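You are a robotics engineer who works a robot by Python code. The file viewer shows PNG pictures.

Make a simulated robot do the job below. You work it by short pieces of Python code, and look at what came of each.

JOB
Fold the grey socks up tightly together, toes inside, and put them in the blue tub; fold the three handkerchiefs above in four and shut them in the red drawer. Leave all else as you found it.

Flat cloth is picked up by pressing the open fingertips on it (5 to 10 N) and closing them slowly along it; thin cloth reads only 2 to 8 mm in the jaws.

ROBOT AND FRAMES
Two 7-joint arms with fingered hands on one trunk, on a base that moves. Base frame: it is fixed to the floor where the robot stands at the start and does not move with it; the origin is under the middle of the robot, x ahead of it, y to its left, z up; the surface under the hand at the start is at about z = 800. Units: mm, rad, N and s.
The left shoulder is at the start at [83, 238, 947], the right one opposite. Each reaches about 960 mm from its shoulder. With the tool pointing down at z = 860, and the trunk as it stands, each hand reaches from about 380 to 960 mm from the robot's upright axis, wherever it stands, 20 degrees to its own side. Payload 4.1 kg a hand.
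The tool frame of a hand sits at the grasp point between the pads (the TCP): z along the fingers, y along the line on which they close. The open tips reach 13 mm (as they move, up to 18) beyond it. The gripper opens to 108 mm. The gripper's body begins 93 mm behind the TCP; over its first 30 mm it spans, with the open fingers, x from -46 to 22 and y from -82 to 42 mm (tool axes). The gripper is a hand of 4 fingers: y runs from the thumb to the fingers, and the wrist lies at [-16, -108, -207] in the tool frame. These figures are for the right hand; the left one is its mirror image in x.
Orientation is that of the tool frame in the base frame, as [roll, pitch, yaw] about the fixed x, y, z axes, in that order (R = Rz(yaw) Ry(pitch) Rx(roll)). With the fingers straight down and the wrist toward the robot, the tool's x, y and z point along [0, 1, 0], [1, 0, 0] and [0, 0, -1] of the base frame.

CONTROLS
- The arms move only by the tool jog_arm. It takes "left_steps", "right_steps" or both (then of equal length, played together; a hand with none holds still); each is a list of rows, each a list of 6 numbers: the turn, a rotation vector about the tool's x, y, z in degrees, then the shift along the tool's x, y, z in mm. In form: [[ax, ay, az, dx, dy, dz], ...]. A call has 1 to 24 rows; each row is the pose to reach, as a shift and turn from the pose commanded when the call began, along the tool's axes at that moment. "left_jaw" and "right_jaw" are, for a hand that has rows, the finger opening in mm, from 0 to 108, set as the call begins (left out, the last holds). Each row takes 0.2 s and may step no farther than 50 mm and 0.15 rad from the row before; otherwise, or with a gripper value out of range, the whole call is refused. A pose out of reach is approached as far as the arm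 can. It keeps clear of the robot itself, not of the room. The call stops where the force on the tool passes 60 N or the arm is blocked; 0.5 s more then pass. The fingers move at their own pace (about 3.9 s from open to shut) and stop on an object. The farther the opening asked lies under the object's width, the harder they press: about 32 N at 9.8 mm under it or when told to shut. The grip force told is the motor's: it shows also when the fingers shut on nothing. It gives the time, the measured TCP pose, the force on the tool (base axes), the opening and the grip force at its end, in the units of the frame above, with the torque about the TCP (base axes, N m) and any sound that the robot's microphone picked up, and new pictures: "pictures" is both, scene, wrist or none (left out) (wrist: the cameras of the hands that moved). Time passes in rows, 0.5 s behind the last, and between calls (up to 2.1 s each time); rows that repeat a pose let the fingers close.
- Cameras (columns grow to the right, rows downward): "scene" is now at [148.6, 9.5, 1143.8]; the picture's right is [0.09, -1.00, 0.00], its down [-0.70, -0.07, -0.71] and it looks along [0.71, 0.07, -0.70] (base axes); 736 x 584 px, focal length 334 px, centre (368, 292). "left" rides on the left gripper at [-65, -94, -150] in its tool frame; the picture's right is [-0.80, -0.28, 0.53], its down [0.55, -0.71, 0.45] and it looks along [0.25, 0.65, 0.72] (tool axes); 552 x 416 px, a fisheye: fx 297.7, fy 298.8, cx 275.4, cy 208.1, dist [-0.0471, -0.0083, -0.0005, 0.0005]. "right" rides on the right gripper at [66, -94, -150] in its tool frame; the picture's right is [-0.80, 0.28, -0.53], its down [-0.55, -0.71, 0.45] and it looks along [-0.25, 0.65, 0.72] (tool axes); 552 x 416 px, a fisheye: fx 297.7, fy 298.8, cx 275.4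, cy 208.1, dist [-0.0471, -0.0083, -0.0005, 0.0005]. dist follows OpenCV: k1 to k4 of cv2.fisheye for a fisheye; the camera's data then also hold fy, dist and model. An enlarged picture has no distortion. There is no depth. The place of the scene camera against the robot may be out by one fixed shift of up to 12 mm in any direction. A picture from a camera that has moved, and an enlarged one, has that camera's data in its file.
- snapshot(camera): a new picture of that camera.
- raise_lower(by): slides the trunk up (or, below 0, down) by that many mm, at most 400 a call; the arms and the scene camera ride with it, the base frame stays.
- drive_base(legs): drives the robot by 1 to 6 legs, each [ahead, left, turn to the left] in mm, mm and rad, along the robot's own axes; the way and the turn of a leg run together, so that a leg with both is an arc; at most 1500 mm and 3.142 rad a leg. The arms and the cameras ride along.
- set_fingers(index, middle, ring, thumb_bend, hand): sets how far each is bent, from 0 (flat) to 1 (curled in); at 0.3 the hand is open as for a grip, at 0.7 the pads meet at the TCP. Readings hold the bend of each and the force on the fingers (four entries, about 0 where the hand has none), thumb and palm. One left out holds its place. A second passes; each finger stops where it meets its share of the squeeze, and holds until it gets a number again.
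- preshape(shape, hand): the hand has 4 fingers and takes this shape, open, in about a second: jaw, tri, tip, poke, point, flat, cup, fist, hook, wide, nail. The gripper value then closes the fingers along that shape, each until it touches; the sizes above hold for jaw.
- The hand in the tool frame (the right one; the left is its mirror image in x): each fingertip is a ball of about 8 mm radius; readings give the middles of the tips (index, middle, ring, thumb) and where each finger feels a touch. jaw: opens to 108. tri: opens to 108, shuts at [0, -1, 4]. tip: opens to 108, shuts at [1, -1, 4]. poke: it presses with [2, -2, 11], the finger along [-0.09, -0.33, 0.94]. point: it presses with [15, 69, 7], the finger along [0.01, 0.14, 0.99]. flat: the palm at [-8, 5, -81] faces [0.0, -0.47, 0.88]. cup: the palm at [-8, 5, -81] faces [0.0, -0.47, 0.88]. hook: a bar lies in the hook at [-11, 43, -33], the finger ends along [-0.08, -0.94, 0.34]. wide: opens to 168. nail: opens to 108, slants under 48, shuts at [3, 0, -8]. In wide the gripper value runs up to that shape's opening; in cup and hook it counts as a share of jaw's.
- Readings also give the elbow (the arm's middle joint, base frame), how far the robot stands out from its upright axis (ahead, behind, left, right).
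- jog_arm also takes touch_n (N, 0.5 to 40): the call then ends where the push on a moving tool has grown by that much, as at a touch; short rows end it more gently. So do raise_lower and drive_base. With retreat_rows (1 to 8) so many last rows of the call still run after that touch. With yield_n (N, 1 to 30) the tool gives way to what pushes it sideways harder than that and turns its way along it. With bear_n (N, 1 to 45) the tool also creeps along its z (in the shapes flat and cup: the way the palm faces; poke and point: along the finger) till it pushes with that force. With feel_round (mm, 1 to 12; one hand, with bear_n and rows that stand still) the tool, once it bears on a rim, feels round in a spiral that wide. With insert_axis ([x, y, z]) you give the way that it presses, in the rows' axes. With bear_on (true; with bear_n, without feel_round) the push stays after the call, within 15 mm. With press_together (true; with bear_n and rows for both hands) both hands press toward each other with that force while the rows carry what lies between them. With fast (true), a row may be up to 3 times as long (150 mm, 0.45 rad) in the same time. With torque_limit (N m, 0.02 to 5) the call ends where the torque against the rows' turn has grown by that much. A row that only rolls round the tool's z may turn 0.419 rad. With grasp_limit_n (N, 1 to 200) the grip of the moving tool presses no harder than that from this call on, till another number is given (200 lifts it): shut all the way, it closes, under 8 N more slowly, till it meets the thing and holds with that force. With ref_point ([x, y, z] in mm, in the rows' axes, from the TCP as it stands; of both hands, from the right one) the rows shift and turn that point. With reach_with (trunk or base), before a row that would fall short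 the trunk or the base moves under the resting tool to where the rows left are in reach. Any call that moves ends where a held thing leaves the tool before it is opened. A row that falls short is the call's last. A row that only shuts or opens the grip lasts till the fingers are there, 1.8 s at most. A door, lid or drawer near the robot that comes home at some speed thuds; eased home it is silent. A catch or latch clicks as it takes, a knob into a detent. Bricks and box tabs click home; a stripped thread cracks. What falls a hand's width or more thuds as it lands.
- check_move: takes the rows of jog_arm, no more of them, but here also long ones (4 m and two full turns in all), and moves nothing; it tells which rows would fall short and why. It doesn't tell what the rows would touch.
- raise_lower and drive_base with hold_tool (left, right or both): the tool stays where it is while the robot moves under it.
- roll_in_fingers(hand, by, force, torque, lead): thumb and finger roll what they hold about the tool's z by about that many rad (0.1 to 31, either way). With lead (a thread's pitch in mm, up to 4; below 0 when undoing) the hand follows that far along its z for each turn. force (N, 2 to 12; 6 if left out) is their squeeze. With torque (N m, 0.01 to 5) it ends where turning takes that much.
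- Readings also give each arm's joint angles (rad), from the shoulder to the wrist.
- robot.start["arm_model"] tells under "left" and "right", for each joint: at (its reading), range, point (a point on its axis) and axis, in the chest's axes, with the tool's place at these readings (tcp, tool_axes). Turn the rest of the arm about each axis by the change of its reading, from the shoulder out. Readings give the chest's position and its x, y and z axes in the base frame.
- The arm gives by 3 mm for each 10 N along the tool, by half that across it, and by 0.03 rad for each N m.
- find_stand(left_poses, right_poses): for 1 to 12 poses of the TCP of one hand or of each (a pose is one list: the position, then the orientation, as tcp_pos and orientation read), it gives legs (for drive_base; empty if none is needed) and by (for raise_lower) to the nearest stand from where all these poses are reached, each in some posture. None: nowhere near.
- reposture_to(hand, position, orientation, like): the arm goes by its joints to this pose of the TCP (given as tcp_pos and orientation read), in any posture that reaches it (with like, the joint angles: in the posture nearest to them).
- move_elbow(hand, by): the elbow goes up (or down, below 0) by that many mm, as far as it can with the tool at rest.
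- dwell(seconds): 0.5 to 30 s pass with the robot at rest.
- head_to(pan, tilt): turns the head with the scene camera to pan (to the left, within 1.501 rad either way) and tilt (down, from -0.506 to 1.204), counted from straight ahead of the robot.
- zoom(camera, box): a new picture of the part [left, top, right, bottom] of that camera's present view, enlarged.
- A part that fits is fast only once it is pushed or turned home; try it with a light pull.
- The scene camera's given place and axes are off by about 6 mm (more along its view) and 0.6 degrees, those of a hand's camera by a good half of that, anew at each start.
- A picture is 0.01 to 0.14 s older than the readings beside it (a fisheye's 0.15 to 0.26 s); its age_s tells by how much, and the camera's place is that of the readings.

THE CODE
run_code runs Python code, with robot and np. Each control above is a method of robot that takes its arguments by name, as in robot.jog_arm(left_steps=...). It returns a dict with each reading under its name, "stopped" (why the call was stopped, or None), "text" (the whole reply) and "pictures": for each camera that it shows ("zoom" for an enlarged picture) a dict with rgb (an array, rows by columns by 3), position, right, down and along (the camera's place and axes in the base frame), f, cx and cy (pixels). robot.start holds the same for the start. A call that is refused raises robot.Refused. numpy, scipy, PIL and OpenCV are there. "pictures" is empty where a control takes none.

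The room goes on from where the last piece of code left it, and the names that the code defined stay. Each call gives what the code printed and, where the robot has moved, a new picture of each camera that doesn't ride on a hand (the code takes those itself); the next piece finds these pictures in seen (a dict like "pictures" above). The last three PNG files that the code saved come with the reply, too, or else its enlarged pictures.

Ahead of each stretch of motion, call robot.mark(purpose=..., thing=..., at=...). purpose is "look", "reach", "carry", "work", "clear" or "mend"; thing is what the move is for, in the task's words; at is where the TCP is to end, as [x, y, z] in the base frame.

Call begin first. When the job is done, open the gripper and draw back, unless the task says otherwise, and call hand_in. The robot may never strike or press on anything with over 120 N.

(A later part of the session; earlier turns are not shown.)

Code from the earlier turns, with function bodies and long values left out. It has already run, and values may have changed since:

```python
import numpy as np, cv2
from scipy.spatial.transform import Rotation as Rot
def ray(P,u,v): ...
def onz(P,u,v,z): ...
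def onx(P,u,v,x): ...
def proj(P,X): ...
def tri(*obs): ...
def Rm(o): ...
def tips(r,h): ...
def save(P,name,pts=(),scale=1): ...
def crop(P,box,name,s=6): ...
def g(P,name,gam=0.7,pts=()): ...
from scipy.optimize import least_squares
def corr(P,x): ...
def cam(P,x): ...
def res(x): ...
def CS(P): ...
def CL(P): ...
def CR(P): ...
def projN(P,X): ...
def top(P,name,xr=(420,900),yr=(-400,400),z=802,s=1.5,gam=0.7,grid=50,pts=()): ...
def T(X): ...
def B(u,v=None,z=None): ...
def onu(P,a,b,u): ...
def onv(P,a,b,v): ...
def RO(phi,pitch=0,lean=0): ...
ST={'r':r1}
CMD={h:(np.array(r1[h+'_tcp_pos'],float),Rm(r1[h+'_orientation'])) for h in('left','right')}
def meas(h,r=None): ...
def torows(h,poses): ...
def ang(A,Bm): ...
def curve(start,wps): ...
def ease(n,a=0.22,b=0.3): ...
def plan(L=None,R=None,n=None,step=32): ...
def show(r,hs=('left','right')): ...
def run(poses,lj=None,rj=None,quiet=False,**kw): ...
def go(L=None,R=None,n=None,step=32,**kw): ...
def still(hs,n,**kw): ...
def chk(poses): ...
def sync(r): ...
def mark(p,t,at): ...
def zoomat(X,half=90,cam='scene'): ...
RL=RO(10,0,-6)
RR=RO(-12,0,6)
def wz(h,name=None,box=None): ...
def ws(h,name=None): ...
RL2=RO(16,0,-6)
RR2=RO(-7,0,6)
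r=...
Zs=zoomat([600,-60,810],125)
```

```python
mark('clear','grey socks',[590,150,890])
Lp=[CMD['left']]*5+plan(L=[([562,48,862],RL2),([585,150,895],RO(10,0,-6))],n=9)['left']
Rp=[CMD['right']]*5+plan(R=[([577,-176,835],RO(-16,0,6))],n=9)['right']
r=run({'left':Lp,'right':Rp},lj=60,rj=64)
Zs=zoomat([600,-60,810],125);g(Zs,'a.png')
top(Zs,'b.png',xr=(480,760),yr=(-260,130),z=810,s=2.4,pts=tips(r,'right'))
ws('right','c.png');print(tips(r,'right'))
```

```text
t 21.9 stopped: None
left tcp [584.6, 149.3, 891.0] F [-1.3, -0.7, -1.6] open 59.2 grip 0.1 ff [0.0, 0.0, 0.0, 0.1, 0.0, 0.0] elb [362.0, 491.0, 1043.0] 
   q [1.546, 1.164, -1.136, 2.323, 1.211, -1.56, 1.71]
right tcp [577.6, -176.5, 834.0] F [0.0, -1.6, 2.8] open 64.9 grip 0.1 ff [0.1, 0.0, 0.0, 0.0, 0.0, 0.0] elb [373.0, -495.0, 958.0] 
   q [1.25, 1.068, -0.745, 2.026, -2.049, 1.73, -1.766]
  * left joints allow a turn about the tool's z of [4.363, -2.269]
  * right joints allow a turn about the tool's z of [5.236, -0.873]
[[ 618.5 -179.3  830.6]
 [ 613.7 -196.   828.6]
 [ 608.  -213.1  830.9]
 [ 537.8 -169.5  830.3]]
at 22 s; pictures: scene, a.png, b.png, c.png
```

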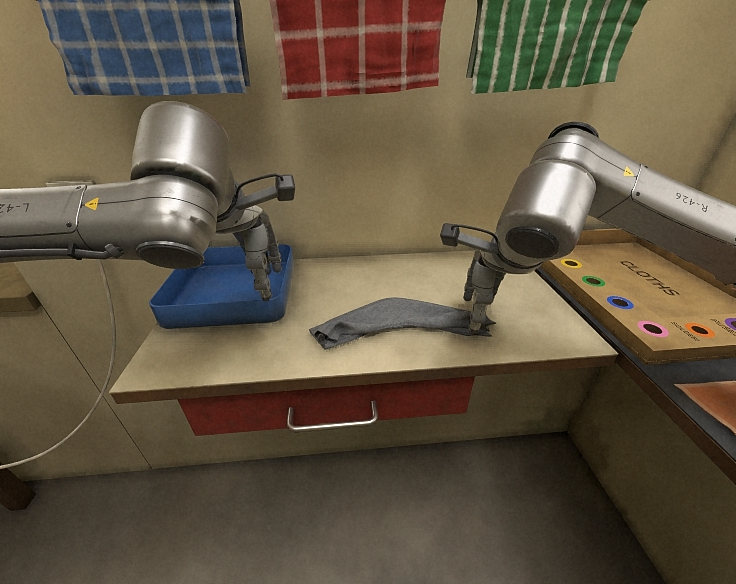

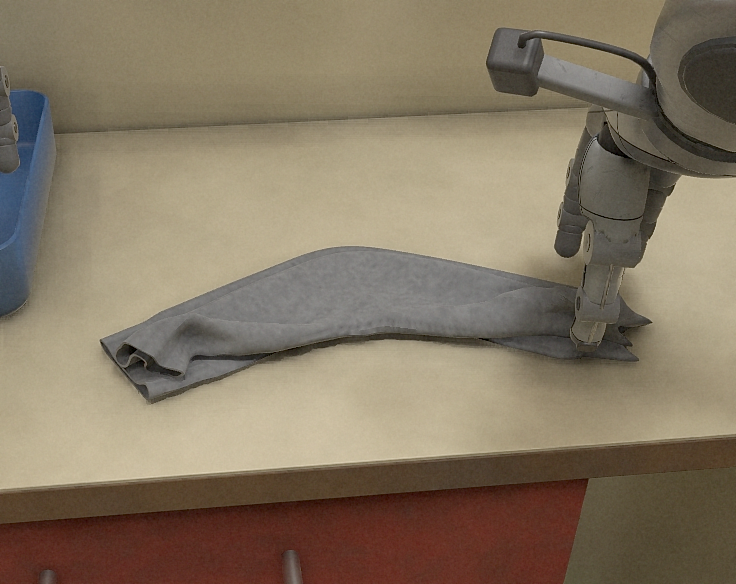

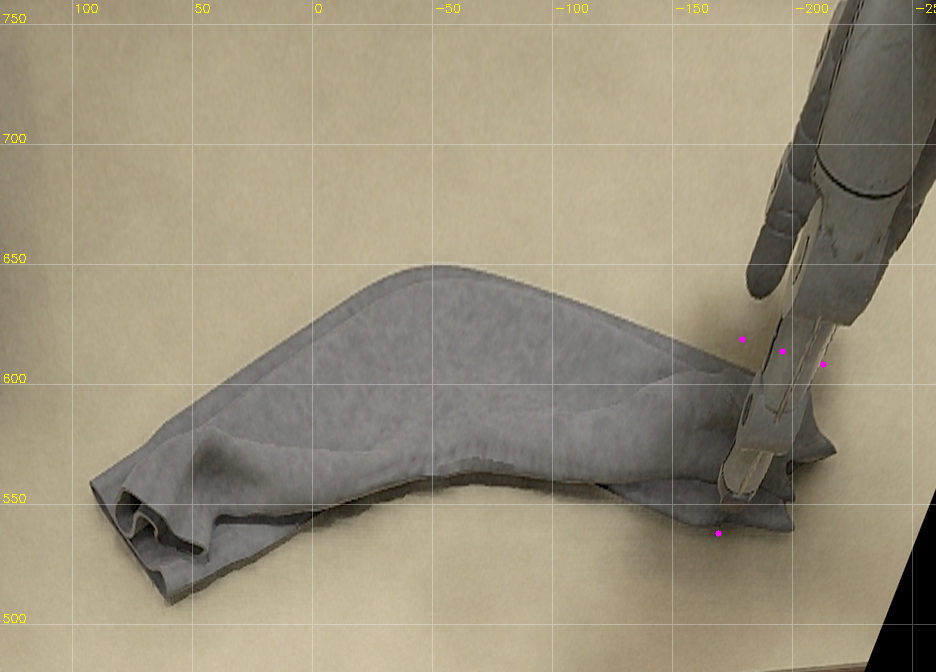

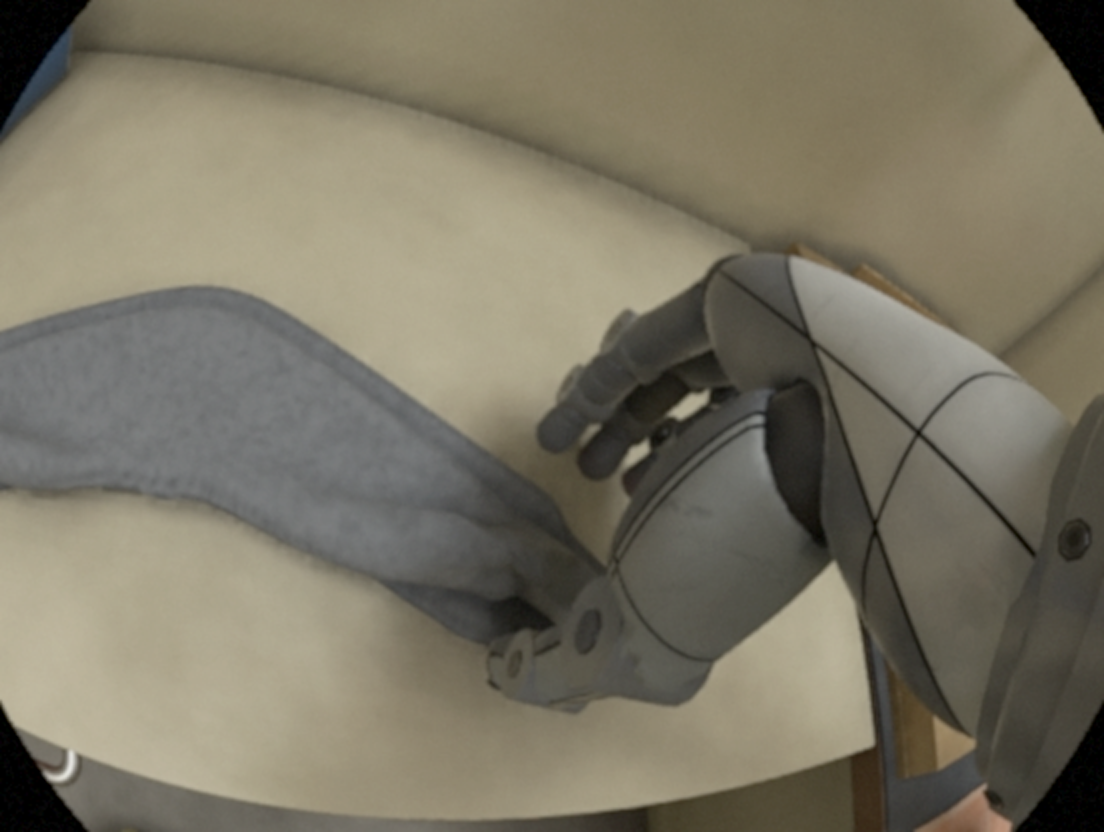

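```python
AM=robot.start['arm_model']
def fk(h,q,r=None,dz=0,full=False):
    r=r or ST['r'];m=AM[h];R=np.eye(3);t=np.zeros(3);pts=[]
    for i in range(7):
        p=np.array(m['point'][i]);pts.append(R@p+t)
        a=np.array(m['axis'][i]);Ri=Rot.from_rotvec(a/np.linalg.norm(a)*(q[i]-m['at'][i])).as_matrix()
        t=R@(p-Ri@p)+t;R=R@Ri
    C=np.array(r['chest axes']).T;c=np.array(r['chest position'])+[0,0,dz]
    P=C@(R@np.array(m['tcp'])+t)+c;Rt=C@R@np.array(m['tool_axes']).T
    return (P,Rt,np.array(pts)@C.T+c) if full else (P,Rt)
def ik(h,p,R,q0,dz=0,w=0.02,lim=True,elbz=None):
    rg=np.array(AM[h]['range']);q0=np.array(q0,float)
    def f(q):
        P,Rt,pts=fk(h,q,dz=dz,full=True)
        e=np.r_[(P-p)/10,Rot.from_matrix(R.T@Rt).as_rotvec()*30,(q-q0)*w*5]
        return e if elbz is None else np.r_[e,(pts[3][2]-elbz)/30]
    s=least_squares(f,np.clip(q0,rg[:,0]+.06,rg[:,1]-.06),bounds=(rg[:,0]+.05,rg[:,1]-.05) if lim else (-9,9))
    P,Rt,pts=fk(h,s.x,dz=dz,full=True)
    return s.x,np.linalg.norm(P-p),np.degrees(ang(R,Rt)),pts
def trace(h,poses,q0=None,dz=0,every=1,**kw):
    q=np.array(ST['r'][h+'_joint angles']) if q0 is None else q0
    for i,(p,R) in enumerate(poses):
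        q,e,a,pts=ik(h,np.array(p,float),R,q,dz,**kw)
        if i%every==0 or i==len(poses)-1: print(np.round(p).astype(int),' '.join('%5.2f'%v for v in q),'err %.0f %.0f'%(e,a),'elb',np.round(pts[3]).astype(int),'wr',np.round(pts[5]).astype(int))
    return q
for h in('left','right'):
    P,Rt=fk(h,ST['r'][h+'_joint angles']);print(P,ST['r'][h+'_tcp_pos'])
ps=[([572,-185,840],RO(a,0,6)) for a in range(-16,75,15)]+[([572,-185,815],RO(70,15,6)),([585,-140,860],RO(70,-10,6)),([595,-100,840],RO(70,-40,6))]
trace('right',ps)
chk({'right':[(np.array(p,float),R) for p,R in ps]})
ps=[([545,70,850],RO(a,0,-6)) for a in range(10,-65,-15)]+[([545,70,815],RO(-58,15,-6)),([575,20,890],RO(-58,-10,-6)),([605,-45,860],RO(-58,-40,-6))]
trace('left',ps)
```

```text
[581.2 149.1 893.5] [584.6, 149.3, 891.0]
[ 574.5 -177.1  836.3] [577.6, -176.5, 834.0]
[ 572 -185  840]  1.25  1.09 -0.74  2.03 -2.04  1.73 -1.77 err 0 0 elb [ 369 -501  961] wr [ 457 -191 1044]
[ 572 -185  840]  1.18  1.14 -0.69  2.01 -1.96  1.55 -2.06 err 0 0 elb [ 350 -520  953] wr [ 463 -221 1044]
[ 572 -185  840]  1.11  1.17 -0.64  1.96 -1.84  1.41 -2.37 err 0 0 elb [ 336 -531  941] wr [ 476 -248 1044]
[ 572 -185  840]  1.06  1.16 -0.60  1.88 -1.70  1.33 -2.72 err 0 0 elb [ 332 -534  926] wr [ 496 -270 1044]
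[ 572 -185  840]  1.08  1.16 -0.66  1.84 -1.57  1.28 -2.95 err 12 3 elb [ 334 -533  931] wr [ 507 -273 1045]
[ 572 -185  840]  1.13  1.13 -0.69  1.91 -1.57  1.29 -2.95 err 48 12 elb [ 346 -522  937] wr [ 488 -244 1049]
[ 572 -185  840]  1.18  1.10 -0.72  1.98 -1.57  1.32 -2.95 err 86 22 elb [ 360 -509  943] wr [ 467 -215 1053]
[ 572 -185  815]  2.29  1.09 -2.52  1.78 -2.74 -0.65 -1.62 err 0 0 elb [ 316 -429 1206] wr [ 554 -346  984]
[ 585 -140  860]  2.40  0.75 -2.52  1.65 -2.81 -0.73 -1.25 err 43 11 elb [ 343 -300 1248] wr [ 599 -221 1045]
[ 595 -100  840]  2.49  0.36 -2.52  1.60 -2.81 -0.83 -0.95 err 114 23 elb [ 336 -148 1251] wr [ 584  -63 1041]
right hand would fall short: row 6, 7, 8, 9, 10 (row 6: joint 7 at its end (1 is at the shoulder); short by 0.0 mm and 0.314 rad; another posture of the arm reaches the last pose; with reach_with the robot looks for a place from which the rows are in reach)
right fingertips at the last pose, as now bent (base frame): [[597.0, -71.0, 811.0], [614.0, -78.0, 809.0], [631.0, -83.0, 811.0], [588.0, -133.0, 862.0]]
[545  70 850]  1.56  0.95 -1.21  2.39  1.13 -1.67  1.96 err 0 0 elb [ 414  430 1026] wr [ 432   88 1054]
[545  70 850]  1.51  1.02 -1.18  2.40  1.11 -1.48  1.68 err 0 0 elb [ 398  456 1018] wr [ 440  117 1054]
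[545  70 850]  1.47  1.08 -1.14  2.37  1.16 -1.30  1.38 err 0 0 elb [ 384  476 1012] wr [ 456  142 1054]
[545  70 850]  1.44  1.11 -1.10  2.33  1.29 -1.15  1.05 err 0 0 elb [ 375  487 1008] wr [ 478  163 1054]
[545  70 850]  1.41  1.12 -1.06  2.25  1.48 -1.06  0.68 err 0 0 elb [ 372  491 1003] wr [ 504  177 1054]
[545  70 815]  1.17  1.19 -1.02  2.33  1.30 -0.74  0.51 err 0 0 elb [338 528 948] wr [494 223 984]
[575  20 890]  1.59  0.88 -1.05  1.93  1.73 -1.29  0.46 err 0 0 elb [ 427  404 1034] wr [ 569  100 1110]
[605 -45 860]  1.76  0.40 -1.21  1.26  1.84 -1.73  0.31 err 0 0 elb [ 467  213 1042] wr [ 663  -66 1086]
at 22 s; pictures: scene
```

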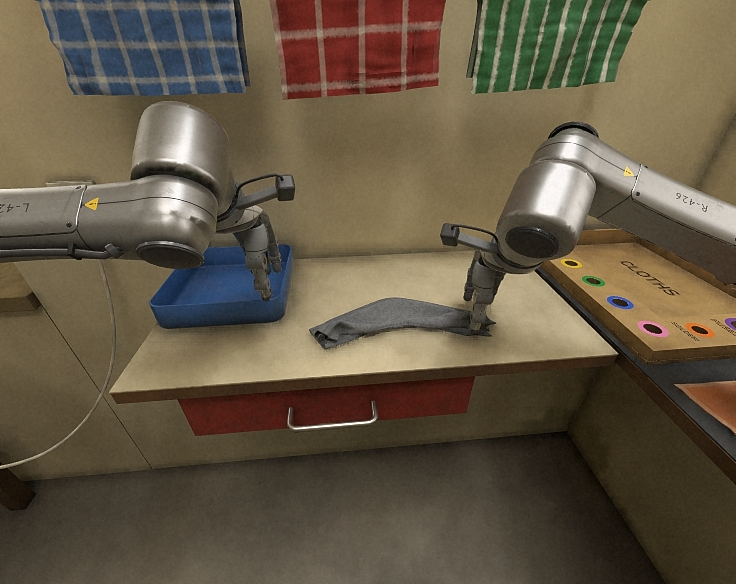

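```python
def resync(hs=('left','right')):
    for h in hs:
        pm,Rme=meas(h);pc,Rc=CMD[h]
        CMD[h]=(pm if np.linalg.norm(pm-pc)>1.5 else pc, Rme if ang(Rme,Rc)>0.012 else Rc)
resync()
RT=RO(-110,-4,-6)
Lp=plan(L=[([585,0,900],RO(-50,0,-6)),([570,-160,875],RO(-104,-3,-6)),([566,-184,826],RT)],n=22)['left']
Rp=plan(R=[([572,-195,880],RO(-14,0,5)),([560,-325,915],RO(0,0,3))],n=11)['right'];Rp+= [Rp[-1]]*11
P={'left':Lp,'right':Rp};chk(P);trace('left',Lp,every=4);trace('right',Rp[:11],every=5)
```

```text
every row is in reach
left fingertips at the last pose, as now bent (base frame): [[545.0, -216.0, 820.0], [562.0, -222.0, 818.0], [579.0, -229.0, 821.0], [582.0, -149.0, 825.0]]
right fingertips at the last pose, as now bent (base frame): [[600.0, -318.0, 910.0], [600.0, -336.0, 909.0], [600.0, -353.0, 912.0], [520.0, -330.0, 910.0]]
[585 146 892]  1.54  1.16 -1.14  2.31  1.21 -1.54  1.68 err 0 0 elb [ 365  489 1042] wr [ 472  167 1096]
[585  94 898]  1.53  1.10 -1.10  2.25  1.27 -1.35  1.34 err 0 0 elb [ 379  475 1035] wr [ 488  156 1102]
[585  24 900]  1.54  0.97 -1.05  2.10  1.44 -1.19  0.86 err 0 0 elb [ 410  437 1024] wr [ 528  124 1104]
[582 -54 898]  1.56  0.74 -0.99  1.85  1.70 -1.18  0.28 err 0 0 elb [ 449  363 1010] wr [ 580   59 1103]
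[ 573 -137  883]  1.61  0.45 -0.95  1.50  1.89 -1.35 -0.25 err 0 0 elb [474 253 998] wr [ 623  -42 1092]
[ 566 -182  832]  1.60  0.28 -0.98  1.33  1.89 -1.40 -0.49 err 0 0 elb [474 191 974] wr [ 633 -105 1043]
[ 566 -184  826]  1.59  0.27 -0.98  1.32  1.89 -1.40 -0.51 err 0 0 elb [473 188 971] wr [ 634 -109 1037]
[ 576 -178  844]  1.27  1.07 -0.74  2.01 -2.04  1.74 -1.78 err 0 0 elb [ 375 -494  962] wr [ 462 -184 1048]
[ 567 -235  902]  1.27  1.23 -0.64  1.97 -1.88  1.69 -2.03 err 0 0 elb [ 331 -533  991] wr [ 455 -247 1107]
[ 560 -325  915]  1.08  1.47 -0.51  1.88 -1.70  1.48 -2.44 err 0 0 elb [ 248 -583  997] wr [ 452 -352 1121]
at 22 s; pictures: scene
```

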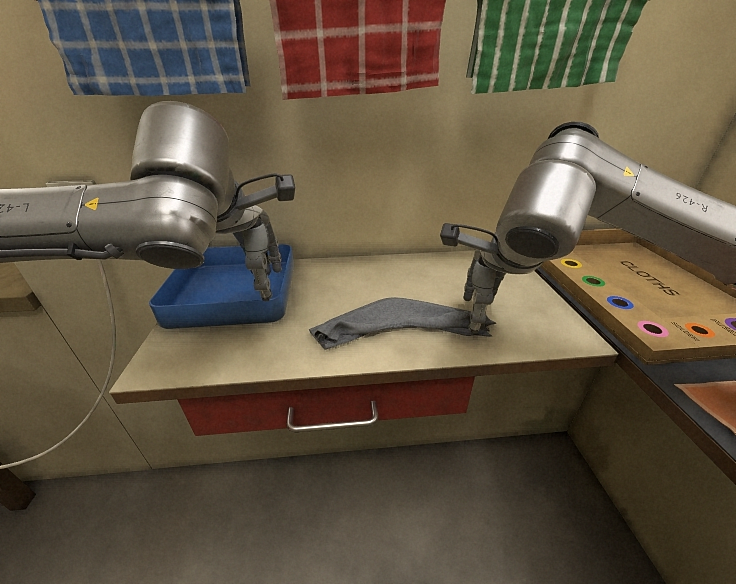

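```python
mark('look','room for the right elbow',CMD['right'][0])
ST['r']=robot.head_to(pan=-0.85,tilt=0.45)
```

```text
at 23 s; pictures: scene
```

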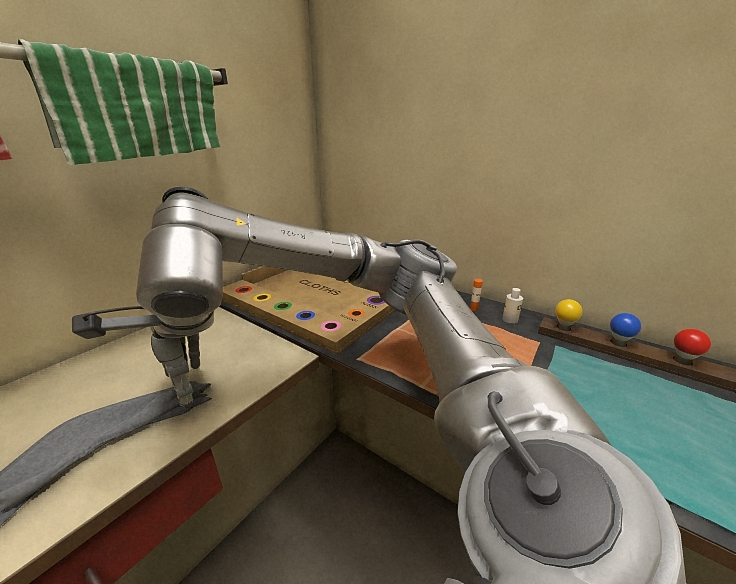

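```python
SR=CS(seen['scene'])
for n,q in dict(glue=(475,310),bottle=(511,321),yellow=(567,330),edge=(440,403),edge2=(700,527),corner=(321,232)).items(): print(n,onz(SR,*q,795))
mark('reach','toes of the grey socks',[566,-184,826])
ST['r']=robot.head_to(pan=0.0,tilt=0.62)
r=run(P,lj=50,rj=64);resync()
Zs=zoomat([590,-120,810],125);g(Zs,'a.png')
WL=ws('left','b.png');WR=ws('right','c.png');print(tips(r,'left'))
```

```text
glue [ 371.2 -744.2  795. ]
bottle [ 290.1 -749.5  795. ]
yellow [ 188.8 -789.7  795. ]
edge [ 281.3 -434.5  795. ]
edge2 [ -16.5 -459.6  795. ]
corner [1134.8 -944.3  795. ]
t 30.5 stopped: None
left tcp [565.8, -183.3, 826.1] F [-1.2, 1.3, -1.1] open 50.3 grip 0.1 ff [0.1, 0.0, 0.1, 0.0, 0.0, 0.0] elb [473.0, 193.0, 975.0] 
   q [1.602, 0.284, -0.997, 1.347, 1.901, -1.389, -0.494]
right tcp [560.9, -325.6, 913.0] F [-0.8, -1.5, 0.6] open 64.9 grip 0.0 ff [0.0, 0.1, 0.1, 0.0, 0.0, 0.0] elb [245.0, -583.0, 998.0] 
   q [1.072, 1.473, -0.504, 1.894, -1.696, 1.477, -2.438]
  * left joints allow a turn about the tool's z of [0.698, -2.269]
  * right joints allow a turn about the tool's z of [5.76, -0.349]
[[ 546.5 -211.5  820.3]
 [ 563.9 -216.2  819. ]
 [ 581.  -223.1  820.7]
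 [ 579.1 -153.1  824.9]]
at 31 s; pictures: scene, a.png, b.png, c.png
```

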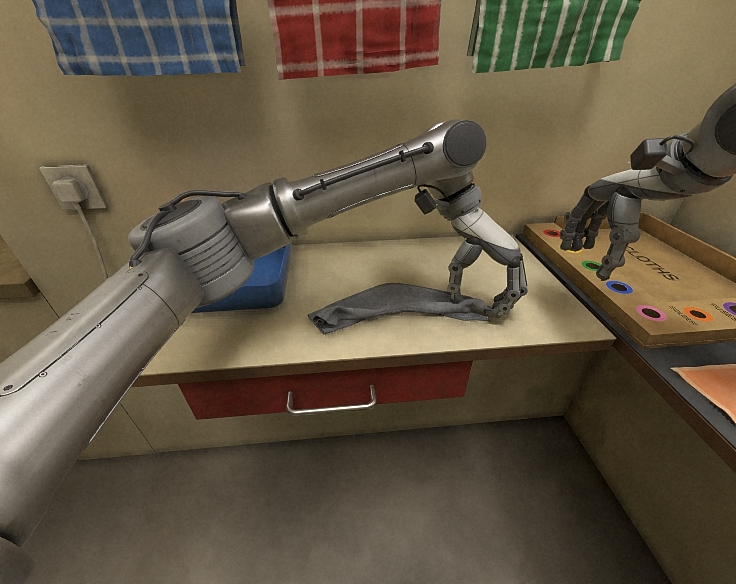

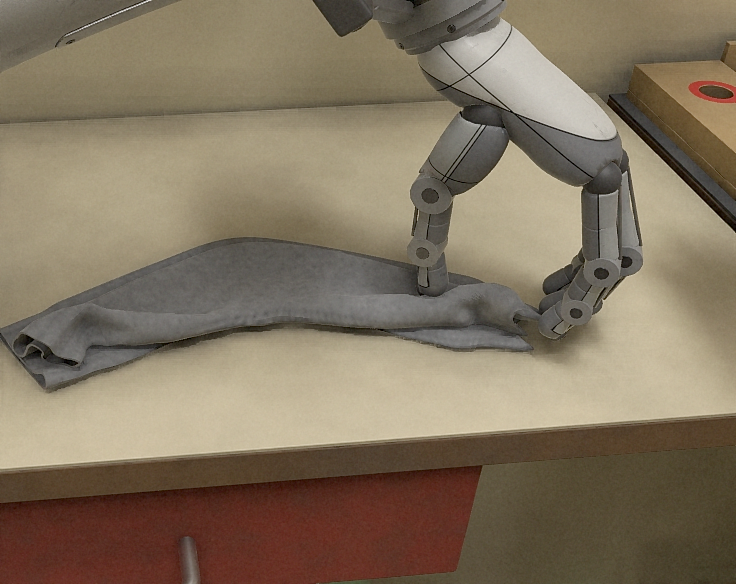

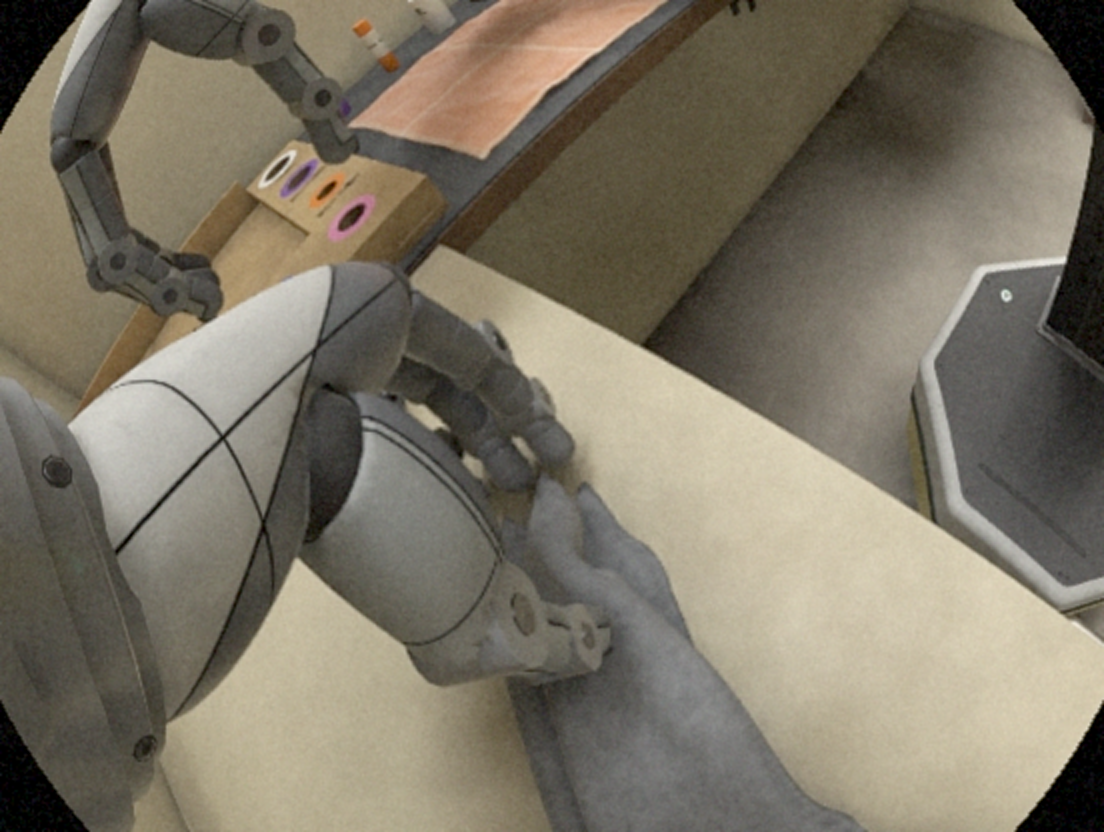

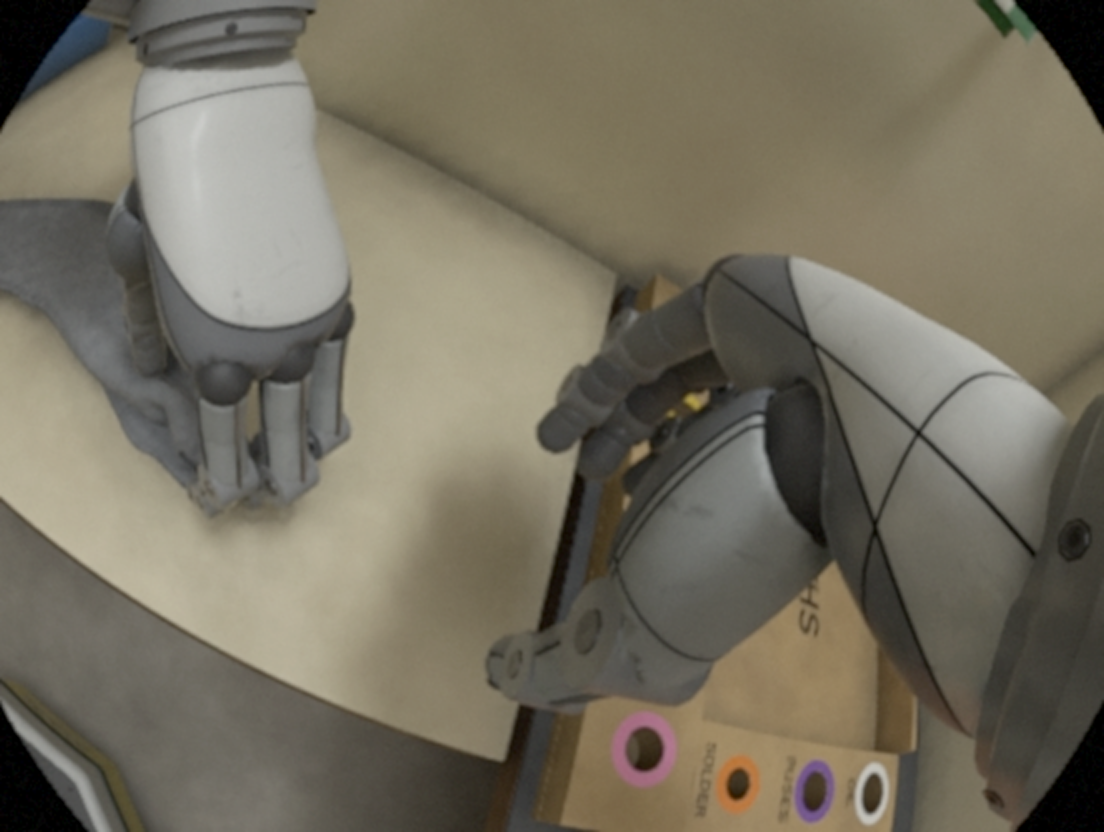

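```python
r=go(L=[([566,-185,812.5],RT)],n=4)
print(tips(r,'left'))
a=np.array([0.342,0.94,0])
p0=CMD['left'][0]
r=run({'left':[(p0+a*22*min(1,(i+.5)/9),RT) for i in range(11)]},bear_n=7,lj=0)
print(tips(r,'left'))
Zs=zoomat([590,-140,815],90);g(Zs,'a.png');wz('left','b.png');ws('right','c.png');
```

```text
t 31.6 stopped: None
left tcp [565.5, -185.2, 815.0] F [0.3, 0.4, 3.6] open 50.7 grip 0.0 ff [0.0, 4.5, 0.1, 0.0, 0.0, 0.0] elb [474.0, 193.0, 968.0] 
   q [1.585, 0.279, -1.004, 1.354, 1.885, -1.374, -0.496]
  * left_touch [None, [14.6, 30.0, 12.6], None, None]
  * left joints allow a turn about the tool's z of [0.698, -2.618]
[[ 546.2 -213.4  809.3]
 [ 564.2 -218.   808.7]
 [ 580.7 -225.   809.8]
 [ 578.8 -155.   813.7]]
t 34.3 stopped: None
left tcp [572.8, -164.9, 814.9] F [-2.8, -2.4, 5.4] open 0.0 grip 0.1 ff [0.0, 2.0, 0.1, 0.1, 0.0, 0.1] elb [475.0, 209.0, 965.0] 
   q [1.567, 0.316, -0.995, 1.374, 1.89, -1.393, -0.515]
  * left_touch [None, [13.9, 5.7, 13.7], None, None]
  * left joints allow a turn about the tool's z of [0.873, -2.793]
[[ 560.4 -167.3  809.8]
 [ 580.7 -174.2  808.3]
 [ 597.7 -173.5  813. ]
 [ 574.6 -154.9  810.4]]
at 35 s; pictures: scene, a.png, b.png, c.png
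```

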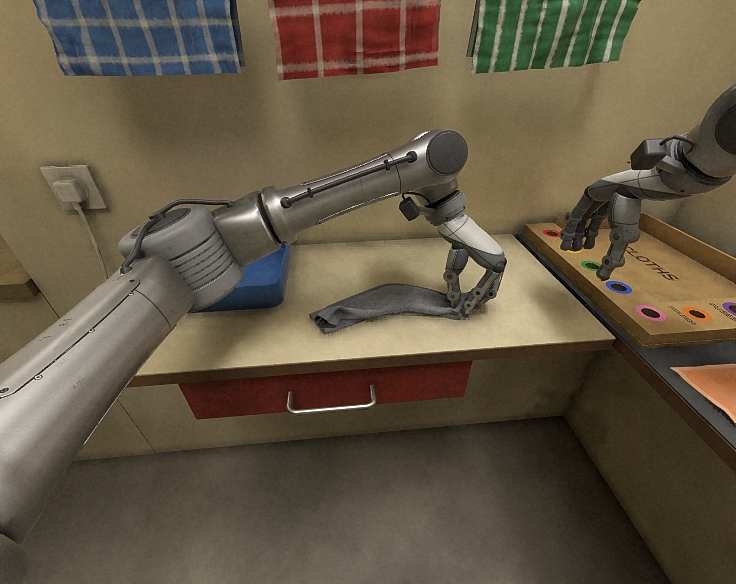

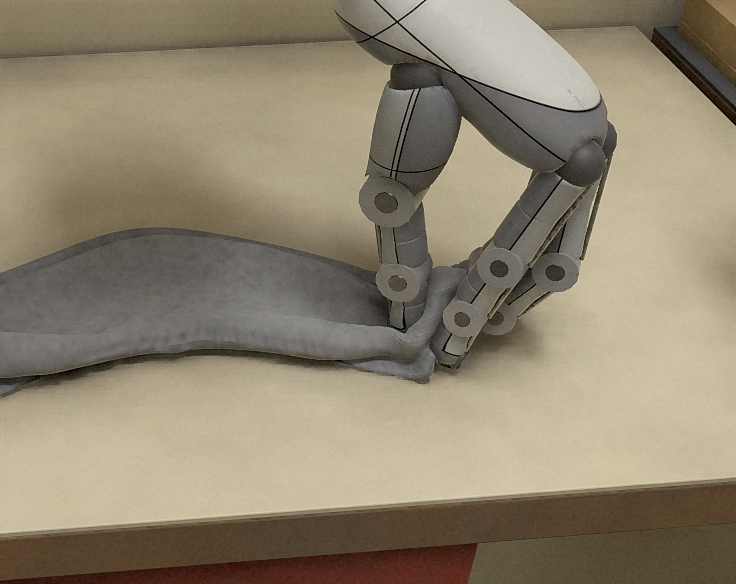

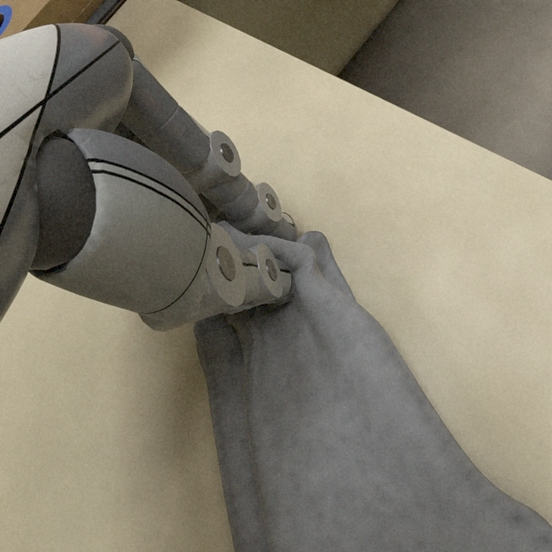

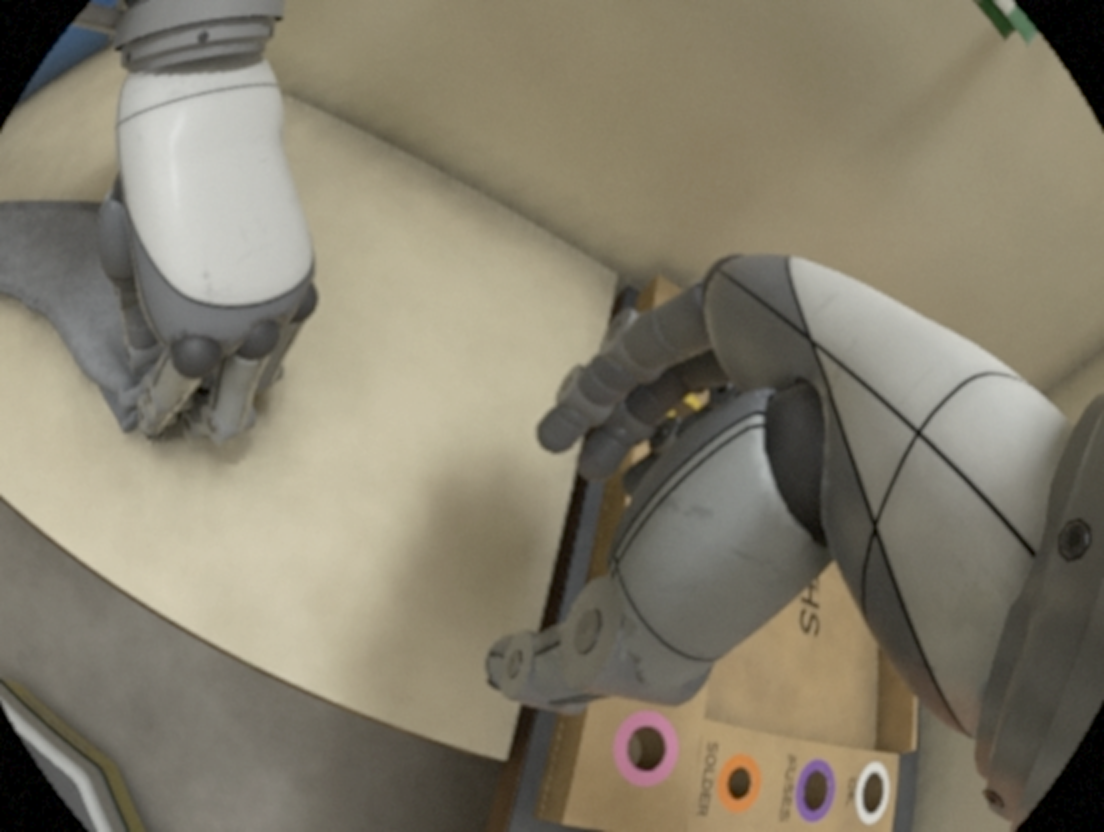

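```python
mark('work','grey socks: fold the toes in',[592,-112,872])
c=CMD['left']
Lp=[(c[0]+[0,0,1],RT)]+plan(L=[([576,-157,840],RO(-109,0,-6)),([592,-112,872],RO(-102,10,-6))],n=7)['left']
r=run({'left':Lp});resync()
Zs=zoomat([590,-110,830],90);g(Zs,'a.png');wz('left','b.png');ws('right','c.png');
```

```text
t 36.6 stopped: None
left tcp [591.9, -111.2, 868.8] F [0.0, 1.2, -3.5] open 0.0 grip 14.1 ff [0.0, 0.0, 0.0, 0.0, 0.0, 0.1] elb [471.0, 295.0, 953.0] 
   q [1.464, 0.513, -0.848, 1.513, 1.976, -1.286, -0.468]
  * left joints allow a turn about the tool's z of [1.047, -3.665]
at 37 s; pictures: scene, a.png, b.png, c.png
```

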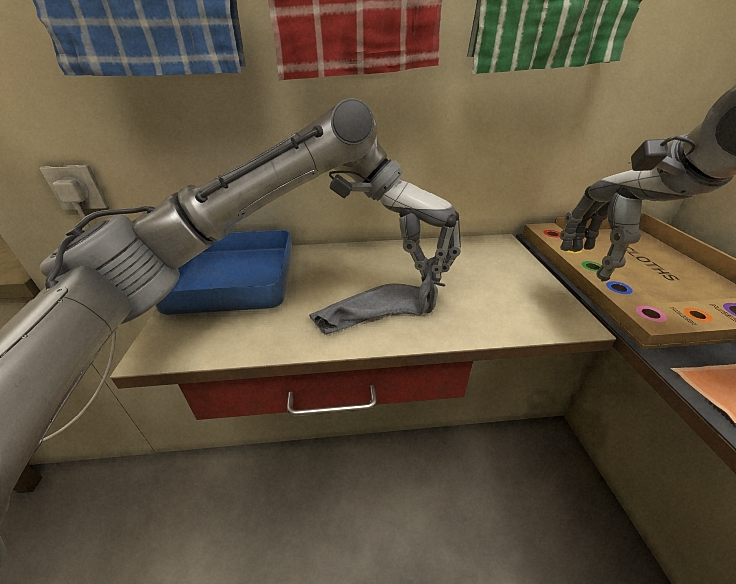

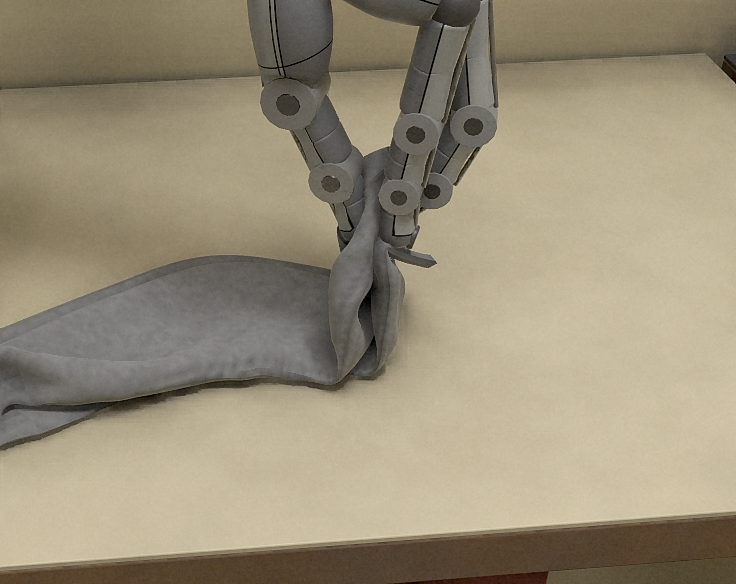

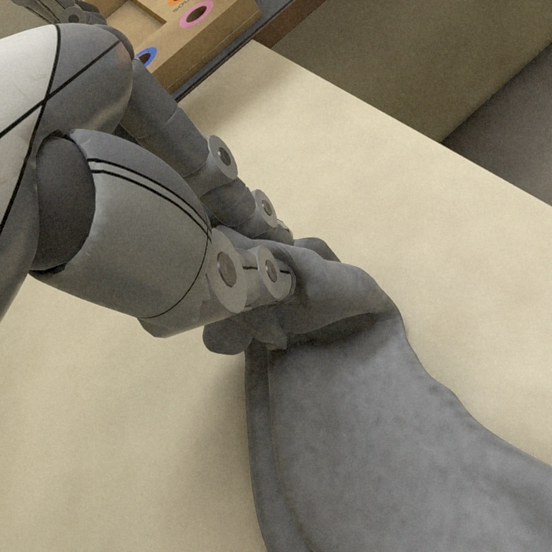

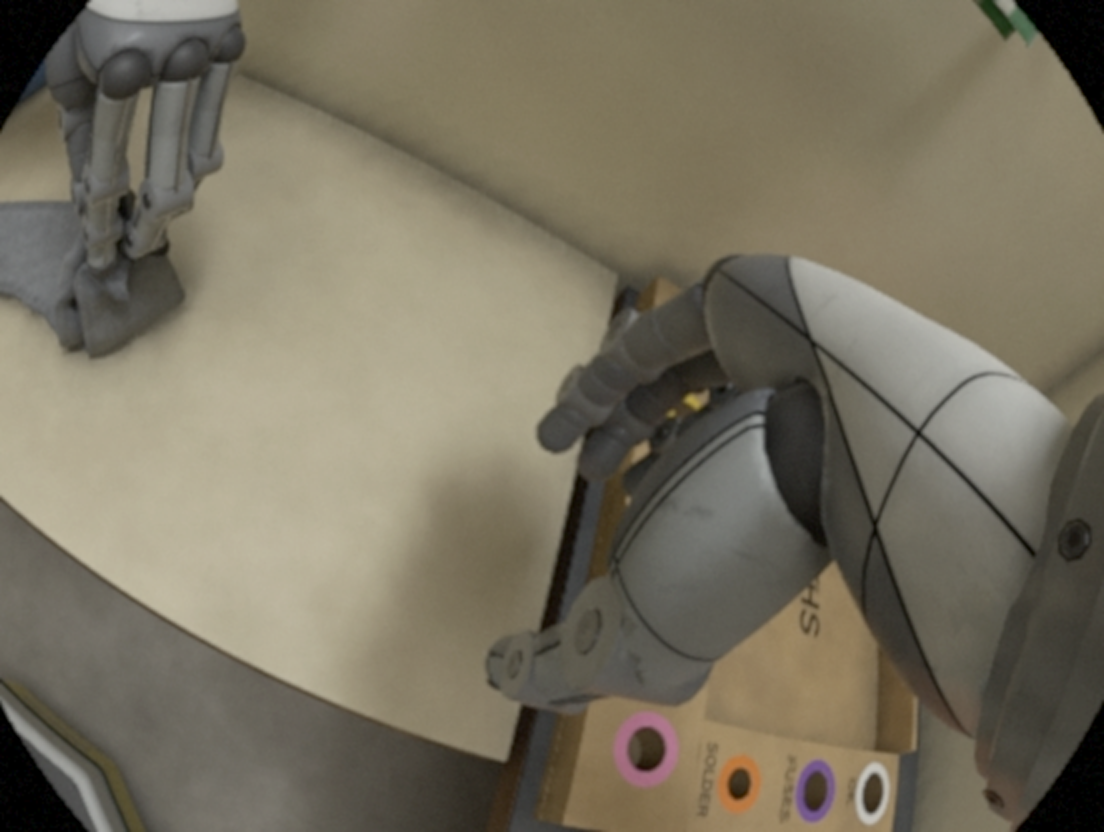

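```python
mark('work','grey socks: fold the toes in',[603,-40,840])
P=plan(L=[([601,-72,872],RO(-95,20,-6)),([603,-45,856],RO(-90,28,-6)),([603,-40,840],RO(-90,30,-6))],n=9)
trace('left',P['left'],every=4)
r=run(P);resync()
Zs=zoomat([600,-50,830],90);g(Zs,'a.png');wz('left','b.png');ws('right','c.png');print(tips(r,'left'))
```

```text
[ 593 -106  870]  1.45  0.53 -0.84  1.51  1.98 -1.28 -0.47 err 0 0 elb [470 299 949] wr [ 659   30 1049]
[602 -65 871]  1.29  0.66 -0.75  1.67  1.99 -1.11 -0.44 err 0 0 elb [449 366 911] wr [ 650  109 1019]
[603 -40 840]  1.13  0.72 -0.69  1.75  1.99 -0.99 -0.51 err 0 0 elb [424 403 863] wr [641 156 963]
t 38.9 stopped: None
left tcp [602.9, -39.2, 840.1] F [1.1, 0.9, -0.1] open 0.0 grip 14.4 ff [0.0, 0.1, 0.1, 0.0, 0.1, 0.1] elb [423.0, 405.0, 860.0] 
   q [1.121, 0.716, -0.682, 1.775, 1.965, -0.995, -0.485]
  * left joints allow a turn about the tool's z of [2.618, -3.142]
[[595.3 -45.8 838.7]
 [613.2 -44.5 837.7]
 [629.2 -39.9 838.3]
 [601.5 -32.8 831.5]]
at 39 s; pictures: scene, a.png, b.png, c.png
```

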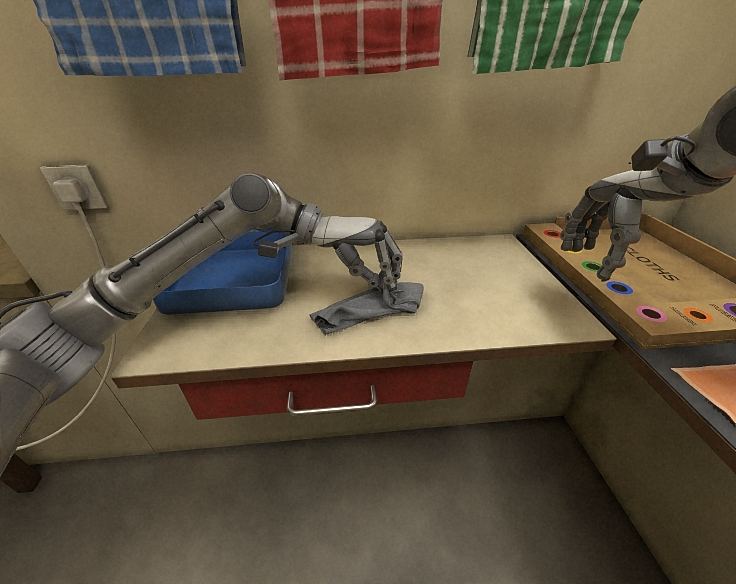

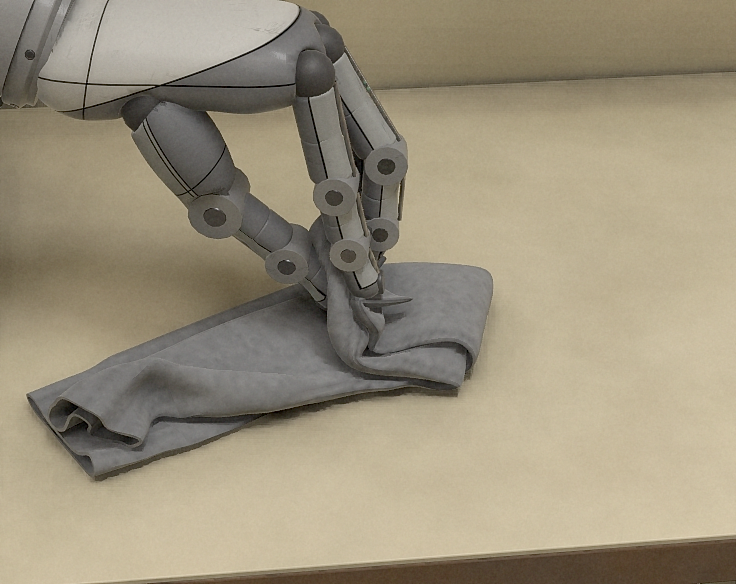

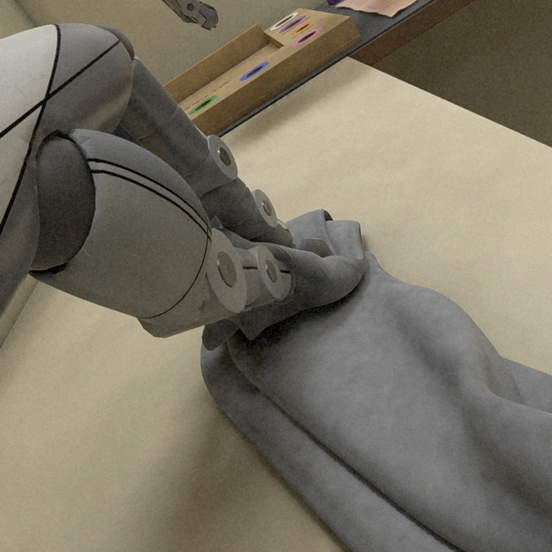

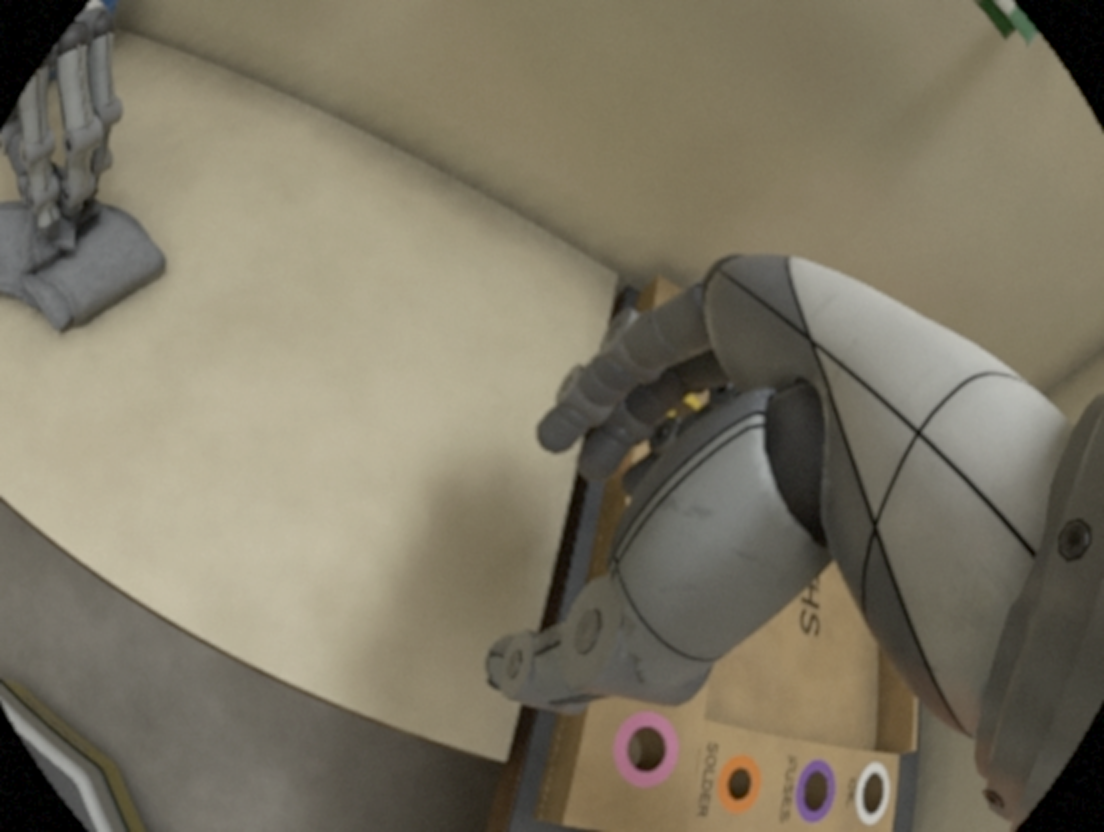

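```python
RC=RO(-58,10,-6)
c=CMD['left'];d=np.array([0.53,-0.85,0])
pc=np.array([539,77,0])+d*13+np.array([-.85,-.53,0])*3
mark('reach','cuffs of the grey socks',[pc[0],pc[1],838])
Lp=[c]*3+plan(L=[([603,-36,868],RO(-90,24,-6)),([575,25,885],RO(-72,14,-6)),([pc[0]+2,pc[1]-3,862],RC),([pc[0],pc[1],838],RC)],n=13)['left']
trace('left',Lp,every=4)
r=run({'left':Lp},lj=32);resync()
Zs=zoomat([580,0,820],100);g(Zs,'a.png');top(Zs,'b.png',xr=(480,700),yr=(-140,130),z=815,s=3,pts=tips(r,'left'));WL=ws('left','c.png');print(tips(r,'left'))
```

```text
[603 -40 840]  1.12  0.71 -0.68  1.75  1.97 -1.00 -0.50 err 0 0 elb [424 401 859] wr [641 156 963]
[603 -37 865]  1.21  0.72 -0.71  1.74  1.97 -1.06 -0.42 err 0 0 elb [434 397 892] wr [ 641  147 1004]
[584   9 884]  1.26  0.90 -0.77  1.96  1.79 -1.03 -0.04 err 0 0 elb [410 446 936] wr [ 585  173 1051]
[548  58 869]  1.22  1.08 -0.81  2.25  1.49 -1.02  0.47 err 0 0 elb [369 498 949] wr [ 507  199 1050]
[543  64 838]  1.15  1.09 -0.84  2.29  1.41 -0.99  0.49 err 0 0 elb [360 506 932] wr [ 500  205 1020]
t 43.2 stopped: None
left tcp [542.7, 65.3, 838.1] F [0.6, 0.2, -1.6] open 32.0 grip 0.1 ff [0.1, 0.0, 0.1, 0.1, 0.1, 0.1] elb [357.0, 511.0, 946.0] 
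   q [1.19, 1.117, -0.888, 2.306, 1.41, -0.956, 0.508]
  * left joints allow a turn about the tool's z of [3.491, -2.269]
[[546.9  39.7 839.3]
 [563.8  49.7 838.1]
 [580.   59.9 840.4]
 [531.6  86.8 831.2]]
at 43 s; pictures: scene, a.png, b.png, c.png
```

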